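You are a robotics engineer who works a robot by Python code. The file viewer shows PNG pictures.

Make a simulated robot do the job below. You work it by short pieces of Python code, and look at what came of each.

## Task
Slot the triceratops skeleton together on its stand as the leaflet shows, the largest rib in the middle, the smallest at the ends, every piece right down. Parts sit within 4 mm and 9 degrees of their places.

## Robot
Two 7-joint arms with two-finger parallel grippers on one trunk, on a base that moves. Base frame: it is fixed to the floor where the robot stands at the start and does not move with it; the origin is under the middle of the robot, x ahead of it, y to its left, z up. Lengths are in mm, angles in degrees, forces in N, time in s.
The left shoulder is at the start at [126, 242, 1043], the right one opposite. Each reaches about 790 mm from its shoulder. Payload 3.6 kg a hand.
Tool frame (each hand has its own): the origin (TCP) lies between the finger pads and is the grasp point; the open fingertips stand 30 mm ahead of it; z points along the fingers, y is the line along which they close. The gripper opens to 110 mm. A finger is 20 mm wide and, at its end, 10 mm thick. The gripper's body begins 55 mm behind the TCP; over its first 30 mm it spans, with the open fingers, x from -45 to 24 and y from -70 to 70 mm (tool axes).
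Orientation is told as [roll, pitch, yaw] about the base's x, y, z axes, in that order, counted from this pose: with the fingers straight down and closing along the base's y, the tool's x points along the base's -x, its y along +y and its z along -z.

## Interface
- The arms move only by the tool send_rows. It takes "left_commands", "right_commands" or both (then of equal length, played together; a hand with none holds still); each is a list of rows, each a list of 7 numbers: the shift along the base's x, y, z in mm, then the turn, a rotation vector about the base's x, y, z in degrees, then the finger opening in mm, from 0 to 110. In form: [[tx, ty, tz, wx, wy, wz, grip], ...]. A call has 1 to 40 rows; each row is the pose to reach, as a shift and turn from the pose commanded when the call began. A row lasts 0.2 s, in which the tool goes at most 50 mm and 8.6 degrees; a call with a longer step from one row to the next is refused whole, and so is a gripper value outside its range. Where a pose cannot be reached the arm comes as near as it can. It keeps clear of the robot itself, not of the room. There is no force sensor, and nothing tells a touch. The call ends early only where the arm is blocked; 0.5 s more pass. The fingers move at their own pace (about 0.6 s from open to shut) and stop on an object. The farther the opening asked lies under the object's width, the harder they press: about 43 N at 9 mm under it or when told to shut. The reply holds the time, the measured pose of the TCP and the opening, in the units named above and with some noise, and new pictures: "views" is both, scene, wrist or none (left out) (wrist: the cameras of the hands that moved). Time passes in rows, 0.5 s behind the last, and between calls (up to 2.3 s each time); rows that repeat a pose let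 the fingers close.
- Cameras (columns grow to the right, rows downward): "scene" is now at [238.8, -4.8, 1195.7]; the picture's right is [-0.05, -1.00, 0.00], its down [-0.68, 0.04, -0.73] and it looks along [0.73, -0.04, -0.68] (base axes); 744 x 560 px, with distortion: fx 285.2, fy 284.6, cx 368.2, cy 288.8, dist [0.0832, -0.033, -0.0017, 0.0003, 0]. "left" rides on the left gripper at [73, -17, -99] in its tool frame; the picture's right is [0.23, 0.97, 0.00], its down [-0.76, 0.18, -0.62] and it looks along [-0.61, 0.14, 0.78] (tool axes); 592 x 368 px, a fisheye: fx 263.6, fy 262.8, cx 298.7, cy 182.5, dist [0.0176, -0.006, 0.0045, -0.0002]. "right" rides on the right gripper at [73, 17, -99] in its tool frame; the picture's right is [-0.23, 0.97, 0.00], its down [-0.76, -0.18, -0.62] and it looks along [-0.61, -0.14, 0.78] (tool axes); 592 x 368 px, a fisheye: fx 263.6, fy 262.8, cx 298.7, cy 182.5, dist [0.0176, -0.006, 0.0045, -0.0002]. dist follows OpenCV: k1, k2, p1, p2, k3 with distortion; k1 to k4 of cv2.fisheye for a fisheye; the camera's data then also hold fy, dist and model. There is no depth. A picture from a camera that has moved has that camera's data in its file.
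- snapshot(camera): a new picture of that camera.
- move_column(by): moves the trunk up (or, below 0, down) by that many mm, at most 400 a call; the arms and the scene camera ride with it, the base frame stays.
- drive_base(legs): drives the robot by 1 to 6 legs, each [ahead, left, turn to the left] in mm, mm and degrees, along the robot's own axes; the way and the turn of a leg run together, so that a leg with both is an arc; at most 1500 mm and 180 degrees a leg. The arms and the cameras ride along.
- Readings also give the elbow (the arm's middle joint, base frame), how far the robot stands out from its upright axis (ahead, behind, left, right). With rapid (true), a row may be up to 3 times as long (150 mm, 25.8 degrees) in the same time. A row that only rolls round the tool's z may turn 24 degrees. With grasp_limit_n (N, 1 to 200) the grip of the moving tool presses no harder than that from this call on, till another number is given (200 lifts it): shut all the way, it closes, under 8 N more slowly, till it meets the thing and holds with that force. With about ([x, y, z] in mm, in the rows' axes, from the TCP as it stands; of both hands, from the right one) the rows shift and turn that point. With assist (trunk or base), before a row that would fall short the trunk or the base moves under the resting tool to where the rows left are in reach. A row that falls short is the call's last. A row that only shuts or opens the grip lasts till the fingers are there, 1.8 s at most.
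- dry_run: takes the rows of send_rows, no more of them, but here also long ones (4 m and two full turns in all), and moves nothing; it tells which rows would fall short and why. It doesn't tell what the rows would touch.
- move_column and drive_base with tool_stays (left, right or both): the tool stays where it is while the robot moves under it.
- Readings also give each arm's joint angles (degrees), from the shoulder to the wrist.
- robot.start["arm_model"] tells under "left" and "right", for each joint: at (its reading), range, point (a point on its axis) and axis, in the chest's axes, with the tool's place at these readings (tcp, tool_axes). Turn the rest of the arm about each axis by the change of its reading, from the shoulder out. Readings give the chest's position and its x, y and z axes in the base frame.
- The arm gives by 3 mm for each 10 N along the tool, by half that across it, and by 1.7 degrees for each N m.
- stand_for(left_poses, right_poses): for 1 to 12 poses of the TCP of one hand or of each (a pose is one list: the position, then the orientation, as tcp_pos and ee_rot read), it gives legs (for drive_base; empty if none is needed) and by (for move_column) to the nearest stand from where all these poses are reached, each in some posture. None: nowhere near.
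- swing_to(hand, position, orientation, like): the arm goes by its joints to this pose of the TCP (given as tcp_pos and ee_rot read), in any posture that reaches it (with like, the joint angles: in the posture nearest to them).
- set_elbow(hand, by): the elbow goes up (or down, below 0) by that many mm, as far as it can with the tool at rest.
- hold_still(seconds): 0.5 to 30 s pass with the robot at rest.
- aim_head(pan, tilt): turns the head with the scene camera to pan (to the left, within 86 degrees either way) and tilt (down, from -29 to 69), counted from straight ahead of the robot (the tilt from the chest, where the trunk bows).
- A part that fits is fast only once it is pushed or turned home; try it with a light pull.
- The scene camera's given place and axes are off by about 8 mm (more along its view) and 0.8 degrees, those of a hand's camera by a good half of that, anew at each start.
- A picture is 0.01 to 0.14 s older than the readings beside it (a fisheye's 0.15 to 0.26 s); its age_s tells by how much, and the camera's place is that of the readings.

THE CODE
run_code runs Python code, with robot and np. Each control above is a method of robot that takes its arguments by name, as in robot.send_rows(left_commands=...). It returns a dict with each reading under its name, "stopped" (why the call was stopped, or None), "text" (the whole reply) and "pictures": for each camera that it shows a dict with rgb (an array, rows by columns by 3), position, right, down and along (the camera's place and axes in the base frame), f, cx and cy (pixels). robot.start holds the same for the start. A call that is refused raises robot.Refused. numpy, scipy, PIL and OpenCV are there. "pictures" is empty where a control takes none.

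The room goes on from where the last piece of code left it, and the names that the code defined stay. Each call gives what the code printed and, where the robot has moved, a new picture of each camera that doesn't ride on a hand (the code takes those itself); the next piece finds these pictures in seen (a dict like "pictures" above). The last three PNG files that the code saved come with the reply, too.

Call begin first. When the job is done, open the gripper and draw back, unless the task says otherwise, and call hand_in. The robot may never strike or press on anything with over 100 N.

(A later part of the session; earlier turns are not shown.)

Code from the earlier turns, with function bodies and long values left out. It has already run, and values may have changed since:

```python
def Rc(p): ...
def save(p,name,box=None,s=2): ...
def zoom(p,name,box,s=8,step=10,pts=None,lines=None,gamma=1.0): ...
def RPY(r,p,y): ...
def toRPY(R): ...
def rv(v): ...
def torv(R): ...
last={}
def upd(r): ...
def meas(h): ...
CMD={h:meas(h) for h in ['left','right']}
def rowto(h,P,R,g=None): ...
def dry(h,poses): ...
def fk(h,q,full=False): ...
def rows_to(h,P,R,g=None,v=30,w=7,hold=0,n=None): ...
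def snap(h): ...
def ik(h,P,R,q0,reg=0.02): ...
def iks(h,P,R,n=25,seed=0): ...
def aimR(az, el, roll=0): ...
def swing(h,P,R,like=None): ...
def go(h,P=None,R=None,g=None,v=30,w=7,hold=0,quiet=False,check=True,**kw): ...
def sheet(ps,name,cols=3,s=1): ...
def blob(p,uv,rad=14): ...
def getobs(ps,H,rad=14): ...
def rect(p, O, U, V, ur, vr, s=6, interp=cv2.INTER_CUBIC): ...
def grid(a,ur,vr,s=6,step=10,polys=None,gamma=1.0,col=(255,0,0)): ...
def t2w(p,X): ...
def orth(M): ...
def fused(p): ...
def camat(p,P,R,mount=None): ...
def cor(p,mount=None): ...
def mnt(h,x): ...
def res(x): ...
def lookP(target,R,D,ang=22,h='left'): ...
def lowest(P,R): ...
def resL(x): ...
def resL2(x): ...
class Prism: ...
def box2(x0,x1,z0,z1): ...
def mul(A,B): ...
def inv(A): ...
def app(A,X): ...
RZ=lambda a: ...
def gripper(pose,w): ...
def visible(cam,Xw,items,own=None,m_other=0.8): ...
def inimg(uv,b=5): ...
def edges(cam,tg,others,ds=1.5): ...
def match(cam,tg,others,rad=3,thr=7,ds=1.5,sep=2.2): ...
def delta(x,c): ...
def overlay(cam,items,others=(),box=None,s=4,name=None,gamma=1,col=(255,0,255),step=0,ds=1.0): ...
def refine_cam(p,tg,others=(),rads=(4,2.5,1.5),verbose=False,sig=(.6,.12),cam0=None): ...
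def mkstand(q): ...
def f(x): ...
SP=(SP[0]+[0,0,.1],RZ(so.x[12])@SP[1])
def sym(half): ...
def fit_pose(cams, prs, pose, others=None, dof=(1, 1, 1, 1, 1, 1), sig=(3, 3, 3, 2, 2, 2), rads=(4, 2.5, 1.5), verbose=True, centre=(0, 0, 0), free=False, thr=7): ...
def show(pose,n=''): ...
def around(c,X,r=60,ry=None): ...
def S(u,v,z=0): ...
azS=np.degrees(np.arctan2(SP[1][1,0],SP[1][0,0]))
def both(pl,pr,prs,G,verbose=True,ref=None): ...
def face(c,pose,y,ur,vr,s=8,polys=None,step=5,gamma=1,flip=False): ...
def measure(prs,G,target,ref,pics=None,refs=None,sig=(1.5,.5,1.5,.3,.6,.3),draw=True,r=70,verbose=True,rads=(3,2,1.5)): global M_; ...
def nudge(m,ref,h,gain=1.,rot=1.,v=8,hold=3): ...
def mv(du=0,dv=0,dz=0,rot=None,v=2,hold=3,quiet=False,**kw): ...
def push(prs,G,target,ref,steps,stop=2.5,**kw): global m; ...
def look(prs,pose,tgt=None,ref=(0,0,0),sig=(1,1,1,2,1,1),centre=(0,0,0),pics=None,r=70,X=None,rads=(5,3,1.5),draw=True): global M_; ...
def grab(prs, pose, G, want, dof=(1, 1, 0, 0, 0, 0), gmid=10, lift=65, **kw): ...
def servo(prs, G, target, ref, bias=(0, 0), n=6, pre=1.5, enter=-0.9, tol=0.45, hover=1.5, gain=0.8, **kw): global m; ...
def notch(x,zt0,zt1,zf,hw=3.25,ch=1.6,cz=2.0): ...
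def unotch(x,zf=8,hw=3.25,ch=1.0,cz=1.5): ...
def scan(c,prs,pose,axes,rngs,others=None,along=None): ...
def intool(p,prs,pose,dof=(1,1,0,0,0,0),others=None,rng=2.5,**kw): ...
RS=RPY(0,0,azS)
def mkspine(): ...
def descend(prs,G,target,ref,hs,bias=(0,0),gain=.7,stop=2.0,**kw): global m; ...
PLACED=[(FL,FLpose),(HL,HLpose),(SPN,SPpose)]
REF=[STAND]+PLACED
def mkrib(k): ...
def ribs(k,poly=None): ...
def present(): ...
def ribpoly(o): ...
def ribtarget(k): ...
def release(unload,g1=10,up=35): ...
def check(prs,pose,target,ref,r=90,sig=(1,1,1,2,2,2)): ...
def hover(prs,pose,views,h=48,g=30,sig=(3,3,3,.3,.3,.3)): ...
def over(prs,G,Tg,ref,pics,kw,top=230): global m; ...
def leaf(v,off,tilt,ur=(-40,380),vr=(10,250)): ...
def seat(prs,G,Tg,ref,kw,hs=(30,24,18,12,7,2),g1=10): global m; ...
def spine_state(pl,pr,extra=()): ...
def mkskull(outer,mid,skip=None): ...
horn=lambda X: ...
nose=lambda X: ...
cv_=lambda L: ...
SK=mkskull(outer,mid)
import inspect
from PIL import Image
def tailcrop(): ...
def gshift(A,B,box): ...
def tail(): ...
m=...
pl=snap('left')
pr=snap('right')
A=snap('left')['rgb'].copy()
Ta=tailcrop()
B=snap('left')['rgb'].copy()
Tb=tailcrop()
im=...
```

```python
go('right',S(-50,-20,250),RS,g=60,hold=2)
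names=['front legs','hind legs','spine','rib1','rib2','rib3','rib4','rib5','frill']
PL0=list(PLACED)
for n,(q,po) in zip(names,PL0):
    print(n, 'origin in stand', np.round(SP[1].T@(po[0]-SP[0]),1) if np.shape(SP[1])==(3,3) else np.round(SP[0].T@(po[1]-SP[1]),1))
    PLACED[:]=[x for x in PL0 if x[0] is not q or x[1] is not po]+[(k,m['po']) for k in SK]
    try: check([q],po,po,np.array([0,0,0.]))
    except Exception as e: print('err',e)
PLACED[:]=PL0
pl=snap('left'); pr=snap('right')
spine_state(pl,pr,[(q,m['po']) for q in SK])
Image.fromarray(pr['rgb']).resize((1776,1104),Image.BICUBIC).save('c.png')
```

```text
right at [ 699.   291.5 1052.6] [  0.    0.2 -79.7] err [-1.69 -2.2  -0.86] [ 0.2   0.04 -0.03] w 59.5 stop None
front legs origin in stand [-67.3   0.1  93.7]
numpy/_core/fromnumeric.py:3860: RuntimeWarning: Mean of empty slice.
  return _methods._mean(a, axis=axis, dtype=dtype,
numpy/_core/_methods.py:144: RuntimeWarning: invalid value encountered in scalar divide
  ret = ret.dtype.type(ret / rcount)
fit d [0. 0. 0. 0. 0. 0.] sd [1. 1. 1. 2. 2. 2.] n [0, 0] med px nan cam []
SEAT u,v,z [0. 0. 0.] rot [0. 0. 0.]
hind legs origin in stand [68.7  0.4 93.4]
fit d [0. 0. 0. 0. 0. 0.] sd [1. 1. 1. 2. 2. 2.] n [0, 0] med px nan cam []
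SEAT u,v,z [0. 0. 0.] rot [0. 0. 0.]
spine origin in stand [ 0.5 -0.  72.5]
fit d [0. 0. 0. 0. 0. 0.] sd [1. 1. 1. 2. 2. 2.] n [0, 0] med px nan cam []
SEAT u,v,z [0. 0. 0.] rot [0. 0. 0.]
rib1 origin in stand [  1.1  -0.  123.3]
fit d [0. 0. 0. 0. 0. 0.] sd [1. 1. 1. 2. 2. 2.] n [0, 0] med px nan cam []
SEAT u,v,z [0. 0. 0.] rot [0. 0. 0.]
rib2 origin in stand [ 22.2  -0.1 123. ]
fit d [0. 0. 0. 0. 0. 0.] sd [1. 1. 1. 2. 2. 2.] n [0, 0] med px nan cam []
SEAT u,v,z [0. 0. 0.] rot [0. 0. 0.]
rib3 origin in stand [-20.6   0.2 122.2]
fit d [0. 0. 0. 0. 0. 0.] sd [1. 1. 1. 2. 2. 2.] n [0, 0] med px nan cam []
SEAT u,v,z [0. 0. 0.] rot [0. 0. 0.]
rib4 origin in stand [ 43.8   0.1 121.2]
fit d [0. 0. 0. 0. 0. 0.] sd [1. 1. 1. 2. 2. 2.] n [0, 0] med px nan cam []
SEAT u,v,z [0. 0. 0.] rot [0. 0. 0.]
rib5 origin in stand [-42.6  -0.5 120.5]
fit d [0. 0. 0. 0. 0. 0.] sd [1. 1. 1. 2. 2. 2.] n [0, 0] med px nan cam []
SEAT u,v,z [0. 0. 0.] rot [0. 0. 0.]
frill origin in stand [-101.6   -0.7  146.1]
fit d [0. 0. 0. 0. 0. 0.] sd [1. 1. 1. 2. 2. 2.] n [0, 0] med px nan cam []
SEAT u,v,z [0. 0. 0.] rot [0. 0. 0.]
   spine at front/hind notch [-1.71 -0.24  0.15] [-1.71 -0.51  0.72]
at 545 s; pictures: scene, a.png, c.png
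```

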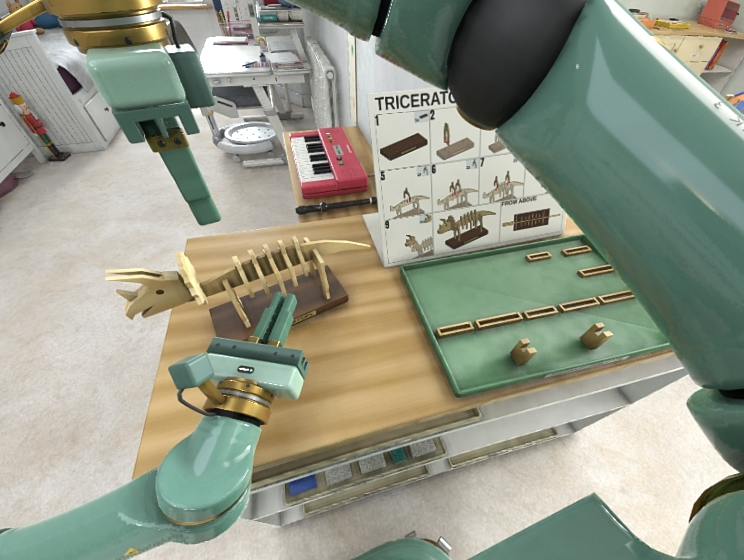

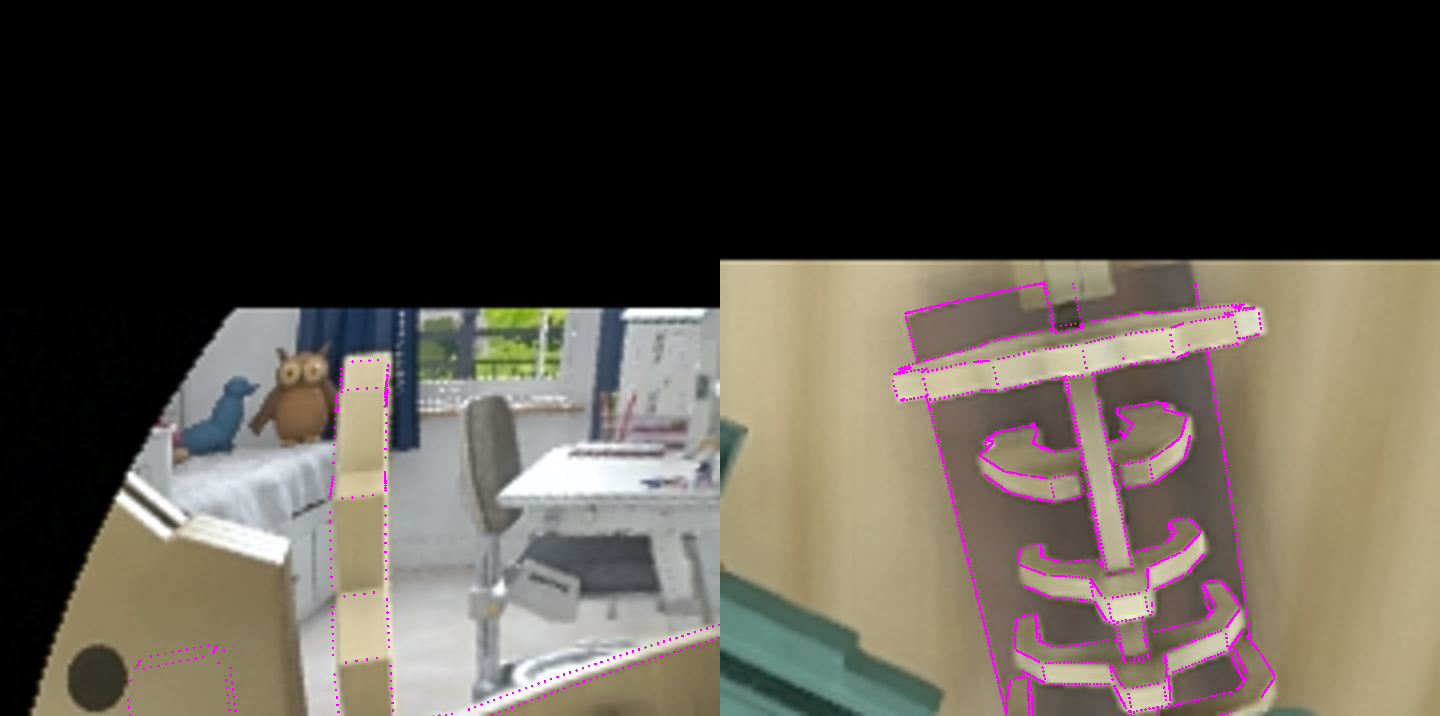

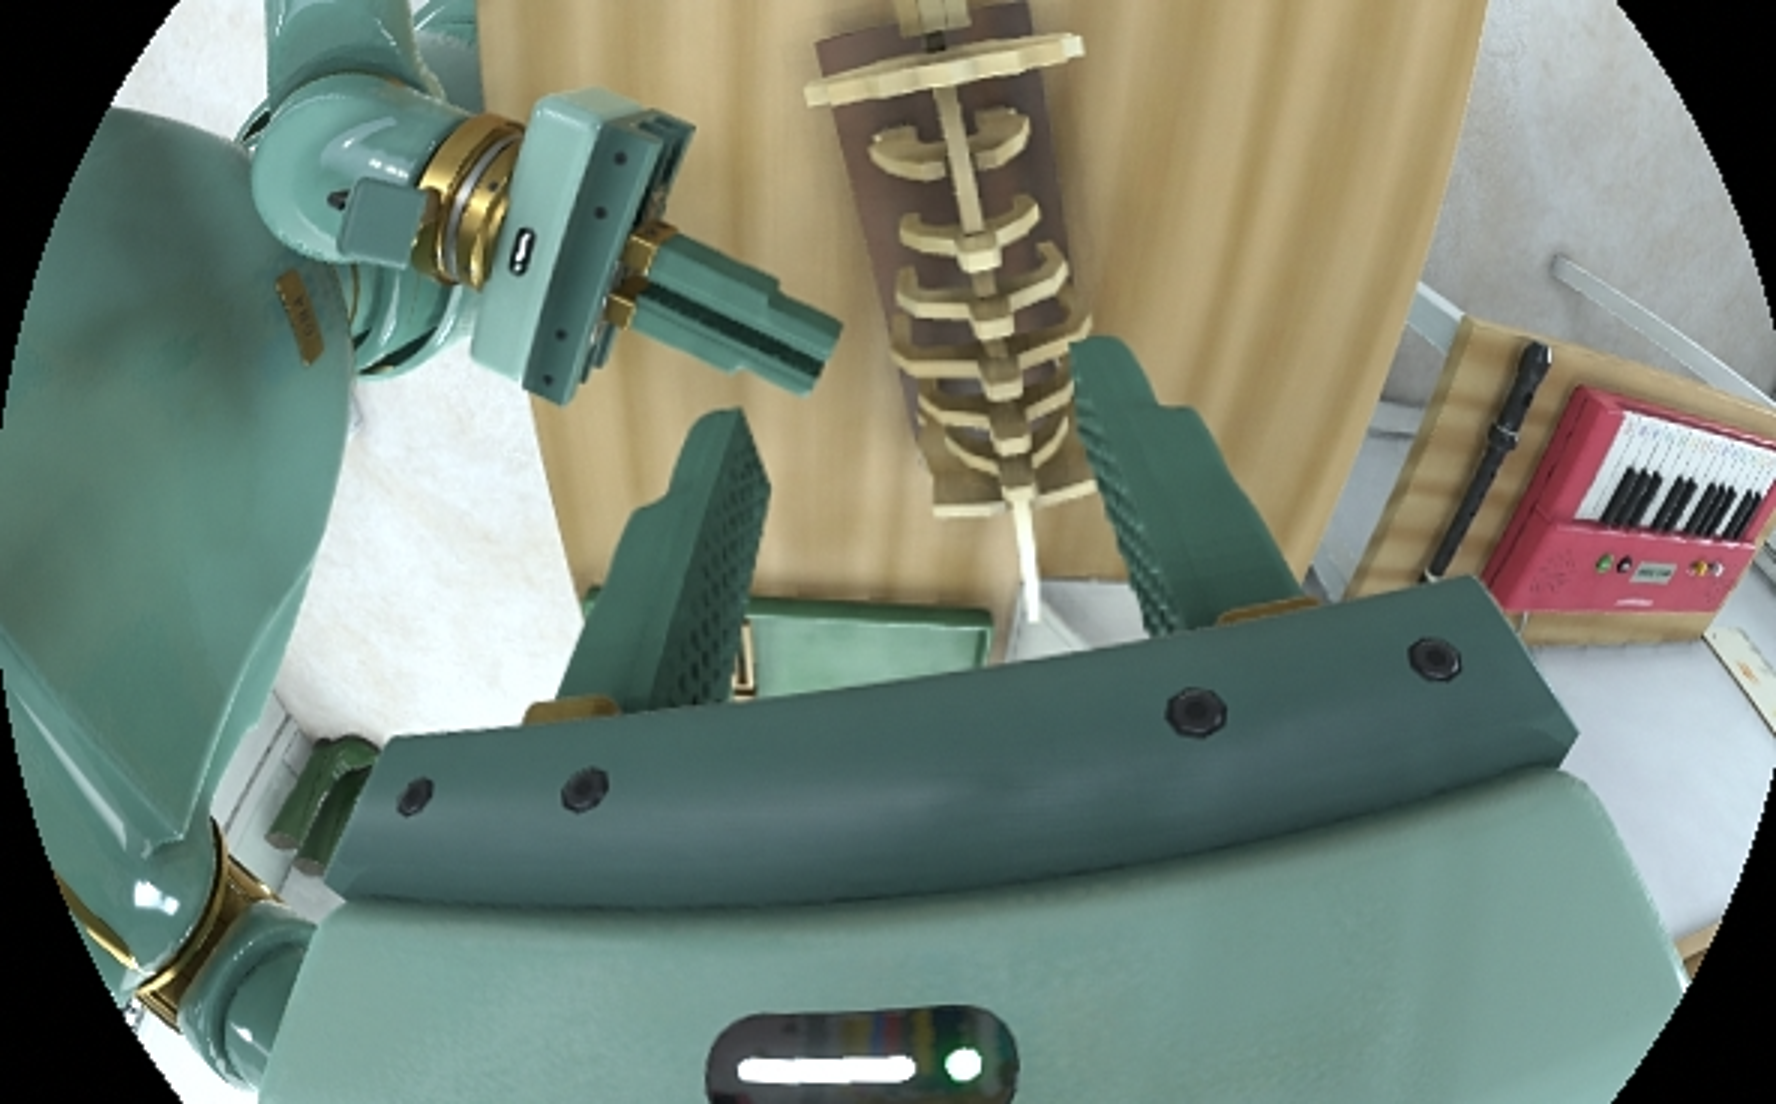

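```python
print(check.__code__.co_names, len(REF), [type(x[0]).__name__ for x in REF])
REF0=list(REF)
for n,(q,po) in zip(names,PL0):
    print('--',n)
    keep=lambda Lst:[x for x in Lst if not (x[0] is q and np.linalg.norm(x[1][0]-po[0])<3 and np.linalg.norm(x[1][1]-po[1])<3)]
    PLACED[:]=keep(PL0)+[(k,m['po']) for k in SK]
    REF[:]=keep(REF0)+[(k,m['po']) for k in SK]
    try: check([q],po,po,np.array([0,0,0.]))
    except Exception as e: print('err',e)
PLACED[:]=PL0; REF[:]=REF0
```

```text
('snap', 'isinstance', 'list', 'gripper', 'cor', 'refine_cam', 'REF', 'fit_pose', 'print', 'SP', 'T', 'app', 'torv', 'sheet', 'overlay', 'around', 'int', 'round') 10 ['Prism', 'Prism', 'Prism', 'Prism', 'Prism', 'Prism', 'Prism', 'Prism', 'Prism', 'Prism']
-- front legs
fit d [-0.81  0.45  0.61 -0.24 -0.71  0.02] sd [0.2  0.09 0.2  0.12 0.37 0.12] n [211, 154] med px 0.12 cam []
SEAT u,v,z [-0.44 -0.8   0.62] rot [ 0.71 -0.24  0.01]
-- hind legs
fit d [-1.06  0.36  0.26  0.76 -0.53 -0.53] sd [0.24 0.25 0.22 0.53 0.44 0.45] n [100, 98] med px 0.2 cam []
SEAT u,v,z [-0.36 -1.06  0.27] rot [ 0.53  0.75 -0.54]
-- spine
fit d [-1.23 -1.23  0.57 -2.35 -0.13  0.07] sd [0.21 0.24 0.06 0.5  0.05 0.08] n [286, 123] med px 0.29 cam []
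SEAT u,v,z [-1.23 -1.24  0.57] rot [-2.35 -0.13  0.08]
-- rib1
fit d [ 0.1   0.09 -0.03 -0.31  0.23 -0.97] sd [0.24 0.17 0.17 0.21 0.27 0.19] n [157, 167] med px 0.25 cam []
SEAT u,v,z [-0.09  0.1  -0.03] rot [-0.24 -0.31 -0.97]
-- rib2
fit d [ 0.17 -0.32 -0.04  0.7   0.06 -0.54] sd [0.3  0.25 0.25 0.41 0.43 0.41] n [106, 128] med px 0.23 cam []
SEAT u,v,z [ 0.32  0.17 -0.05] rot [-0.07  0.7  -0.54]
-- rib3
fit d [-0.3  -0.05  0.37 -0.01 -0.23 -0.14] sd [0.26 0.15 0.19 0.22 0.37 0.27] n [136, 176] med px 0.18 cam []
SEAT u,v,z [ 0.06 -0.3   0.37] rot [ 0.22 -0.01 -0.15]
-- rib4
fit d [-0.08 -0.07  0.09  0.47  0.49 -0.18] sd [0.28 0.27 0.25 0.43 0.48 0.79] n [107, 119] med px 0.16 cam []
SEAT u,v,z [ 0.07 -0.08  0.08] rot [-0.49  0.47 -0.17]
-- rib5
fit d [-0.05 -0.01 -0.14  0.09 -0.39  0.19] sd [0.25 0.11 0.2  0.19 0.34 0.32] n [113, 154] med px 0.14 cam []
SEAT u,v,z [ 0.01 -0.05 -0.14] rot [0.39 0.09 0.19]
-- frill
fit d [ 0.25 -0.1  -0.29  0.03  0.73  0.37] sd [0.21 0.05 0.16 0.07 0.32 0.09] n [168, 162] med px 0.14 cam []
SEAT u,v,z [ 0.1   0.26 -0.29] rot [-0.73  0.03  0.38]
at 545 s; pictures: a.png
```

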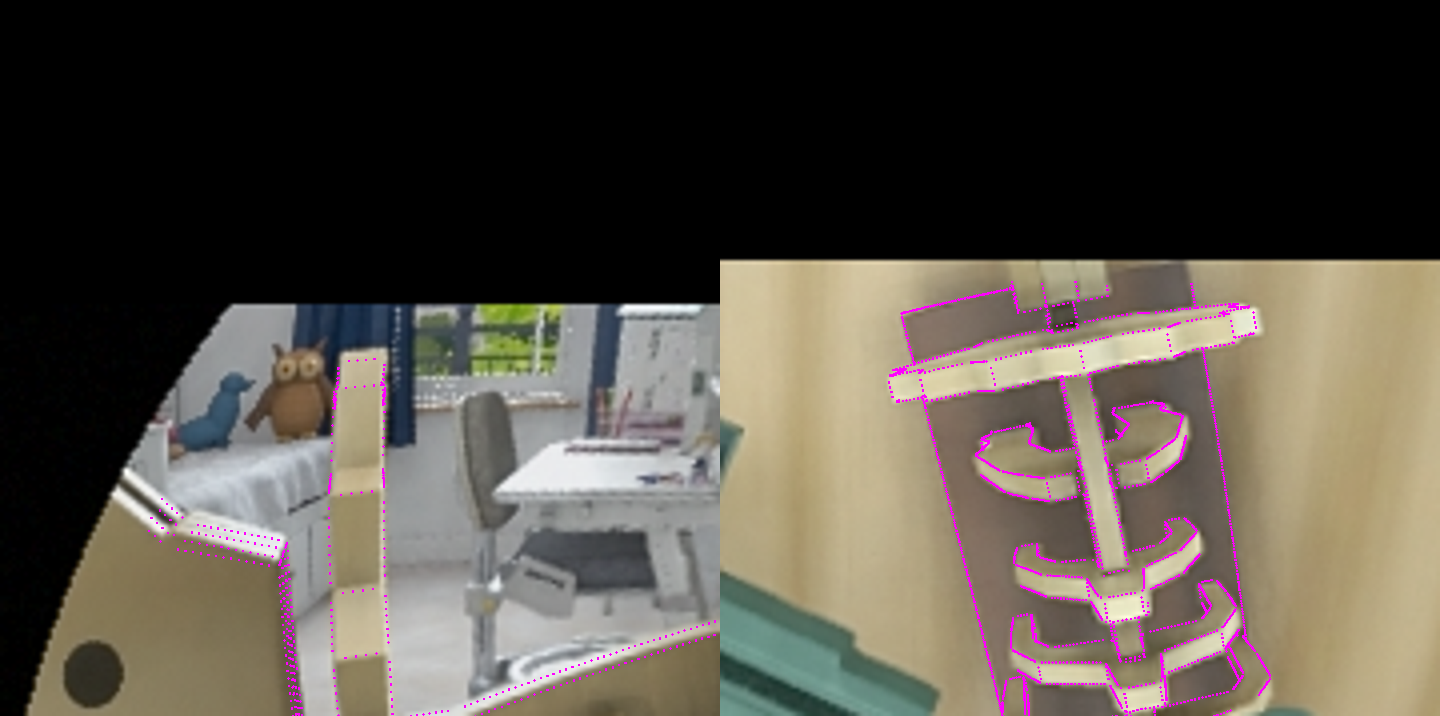

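```python
go('right',S(20,-70,275),RS,g=60)
go('right',S(170,-130,280),RS,g=80)
print(last['right_elbow'])
for P,az,el in [(S(-60,-100,90),35,0),(S(-125,-125,95),25,0),(S(-200,-140,110),15,0),(S(-300,-140,140),10,0)]:
    try:
        go('left',P,aimR(azS+az,el))
    except Exception as e:
        print(str(e)[:250]); break
P,R=CMD['left']; go('left',P,R,g=70,hold=3,check=False)
robot.hold_still(seconds=2)
tail()
p=robot.snapshot(camera='scene')['pictures']['scene']
Image.fromarray(p['rgb'][190:400,80:420]).resize((1700,1050),Image.BICUBIC).save('b.png')
print(last['left_tcp_pos'],last['right_tcp_pos'],last['left_width'],last['right_width'])
```

```text
right at [ 664.1  215.7 1078.1] [  0.2   0.4 -79.7] err [ 0.05 -0.17 -0.36] [ 0.43 -0.13 -0.03] w 59.5 stop None
right at [ 631.5   56.4 1081.2] [  0.1   0.4 -79.5] err [-0.42 -1.14 -2.26] [ 0.41 -0.03  0.17] w 79.9 stop None
[511.1, -182.0, 1157.6]
left at [620.5 289.6 893.4] [ 16.7  89.7 151.9] err [ 0.31  0.4  -0.06] [ 0.14  0.26 -0.13] w 6.0 stop None
left at [582.8 349.2 901.6] [  2.   89.7 127. ] err [-1.14  0.54  3.14] [ 0.24  0.18 -0.33] w 6.0 stop None
left at [555.  420.1 913.7] [  6.5  89.4 121.8] err [-0.73  0.35  0.24] [ 0.51  0.32 -0.03] w 6.0 stop None
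left at [536.5 519.1 944.5] [ 34.4  89.5 144.5] err [-1.3   0.97  1.04] [ 0.29  0.41 -0.23] w 6.0 stop None
left at [536.8 518.9 944.8] [ 29.4  89.8 139.6] err [-1.    0.77  1.34] [ 0.13  0.15 -0.13] w 70.3 stop None
   tail shift px [-0.31  0.02] stand [0.02 0.12] rel up px 0.10
[536.8, 518.9, 944.8] [631.7, 56.4, 1081.5] 70.3 79.9
at 556 s; pictures: scene, b.png
```

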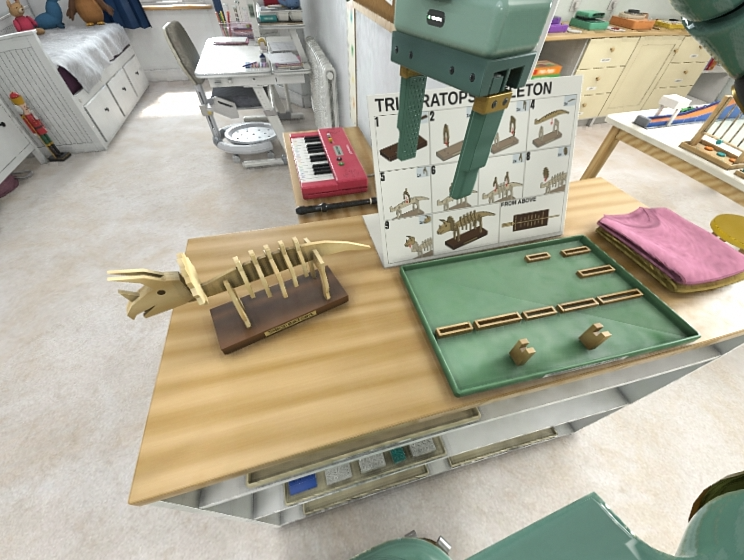

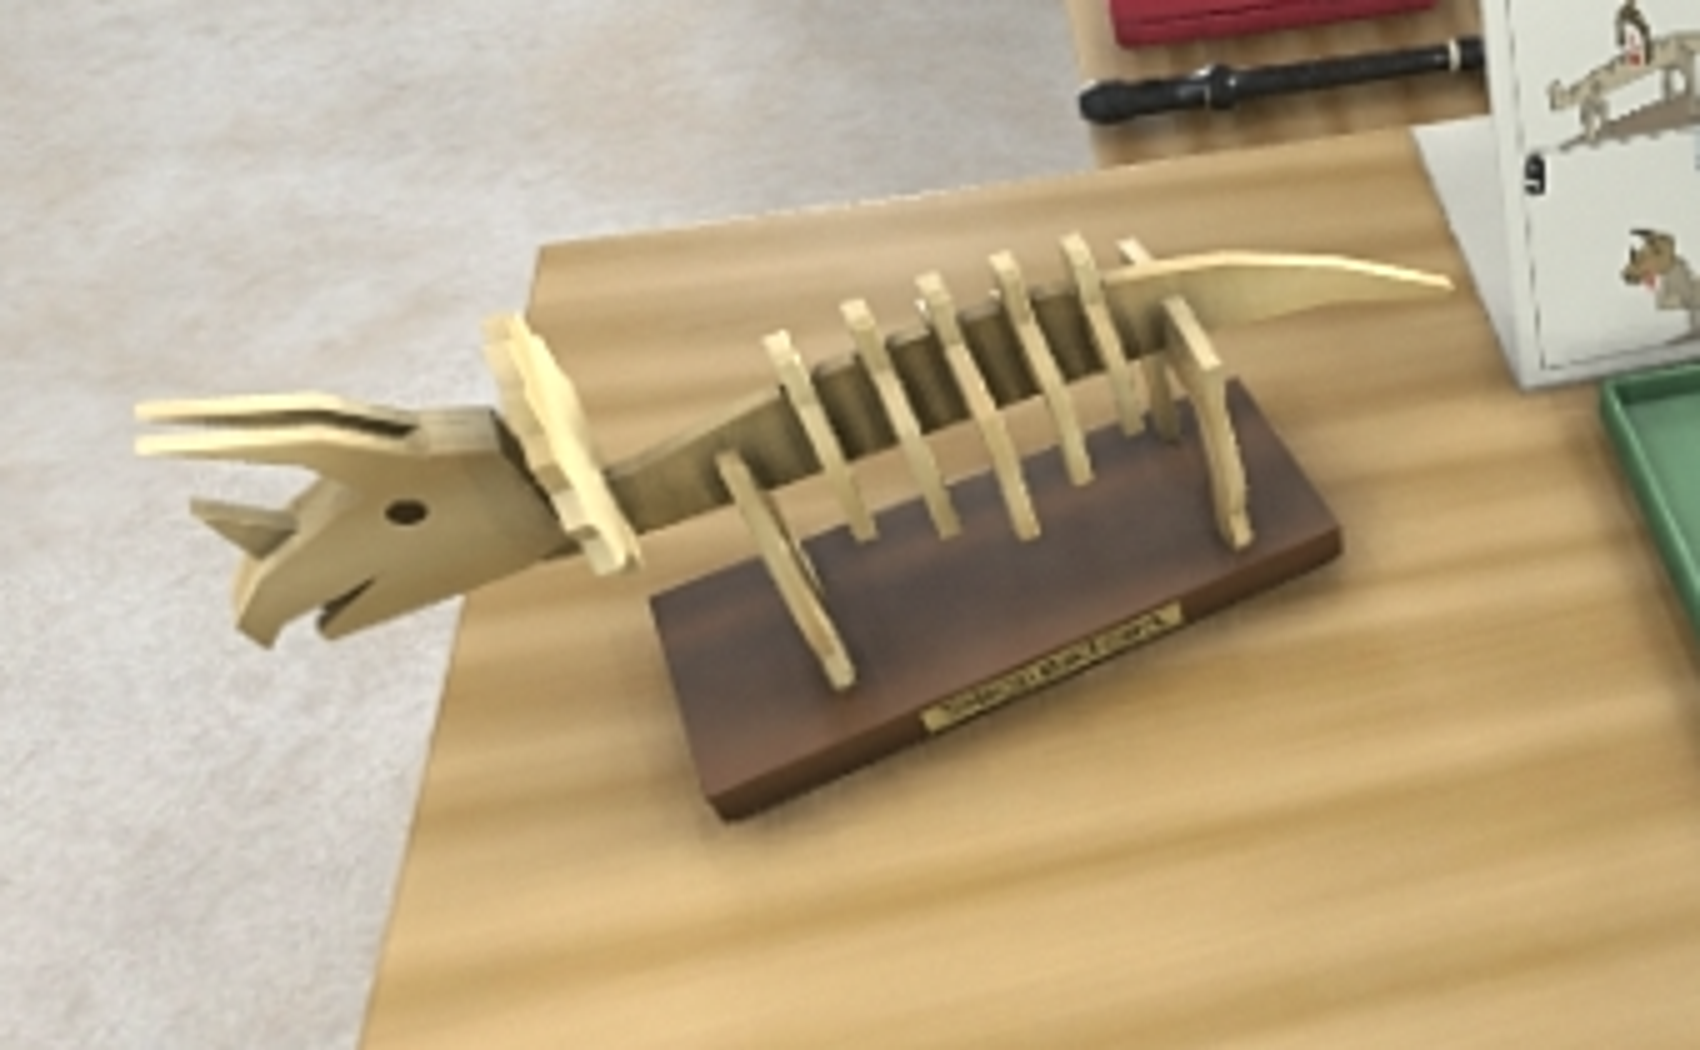

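Request:
hand_in()

```text
Handed in.
```

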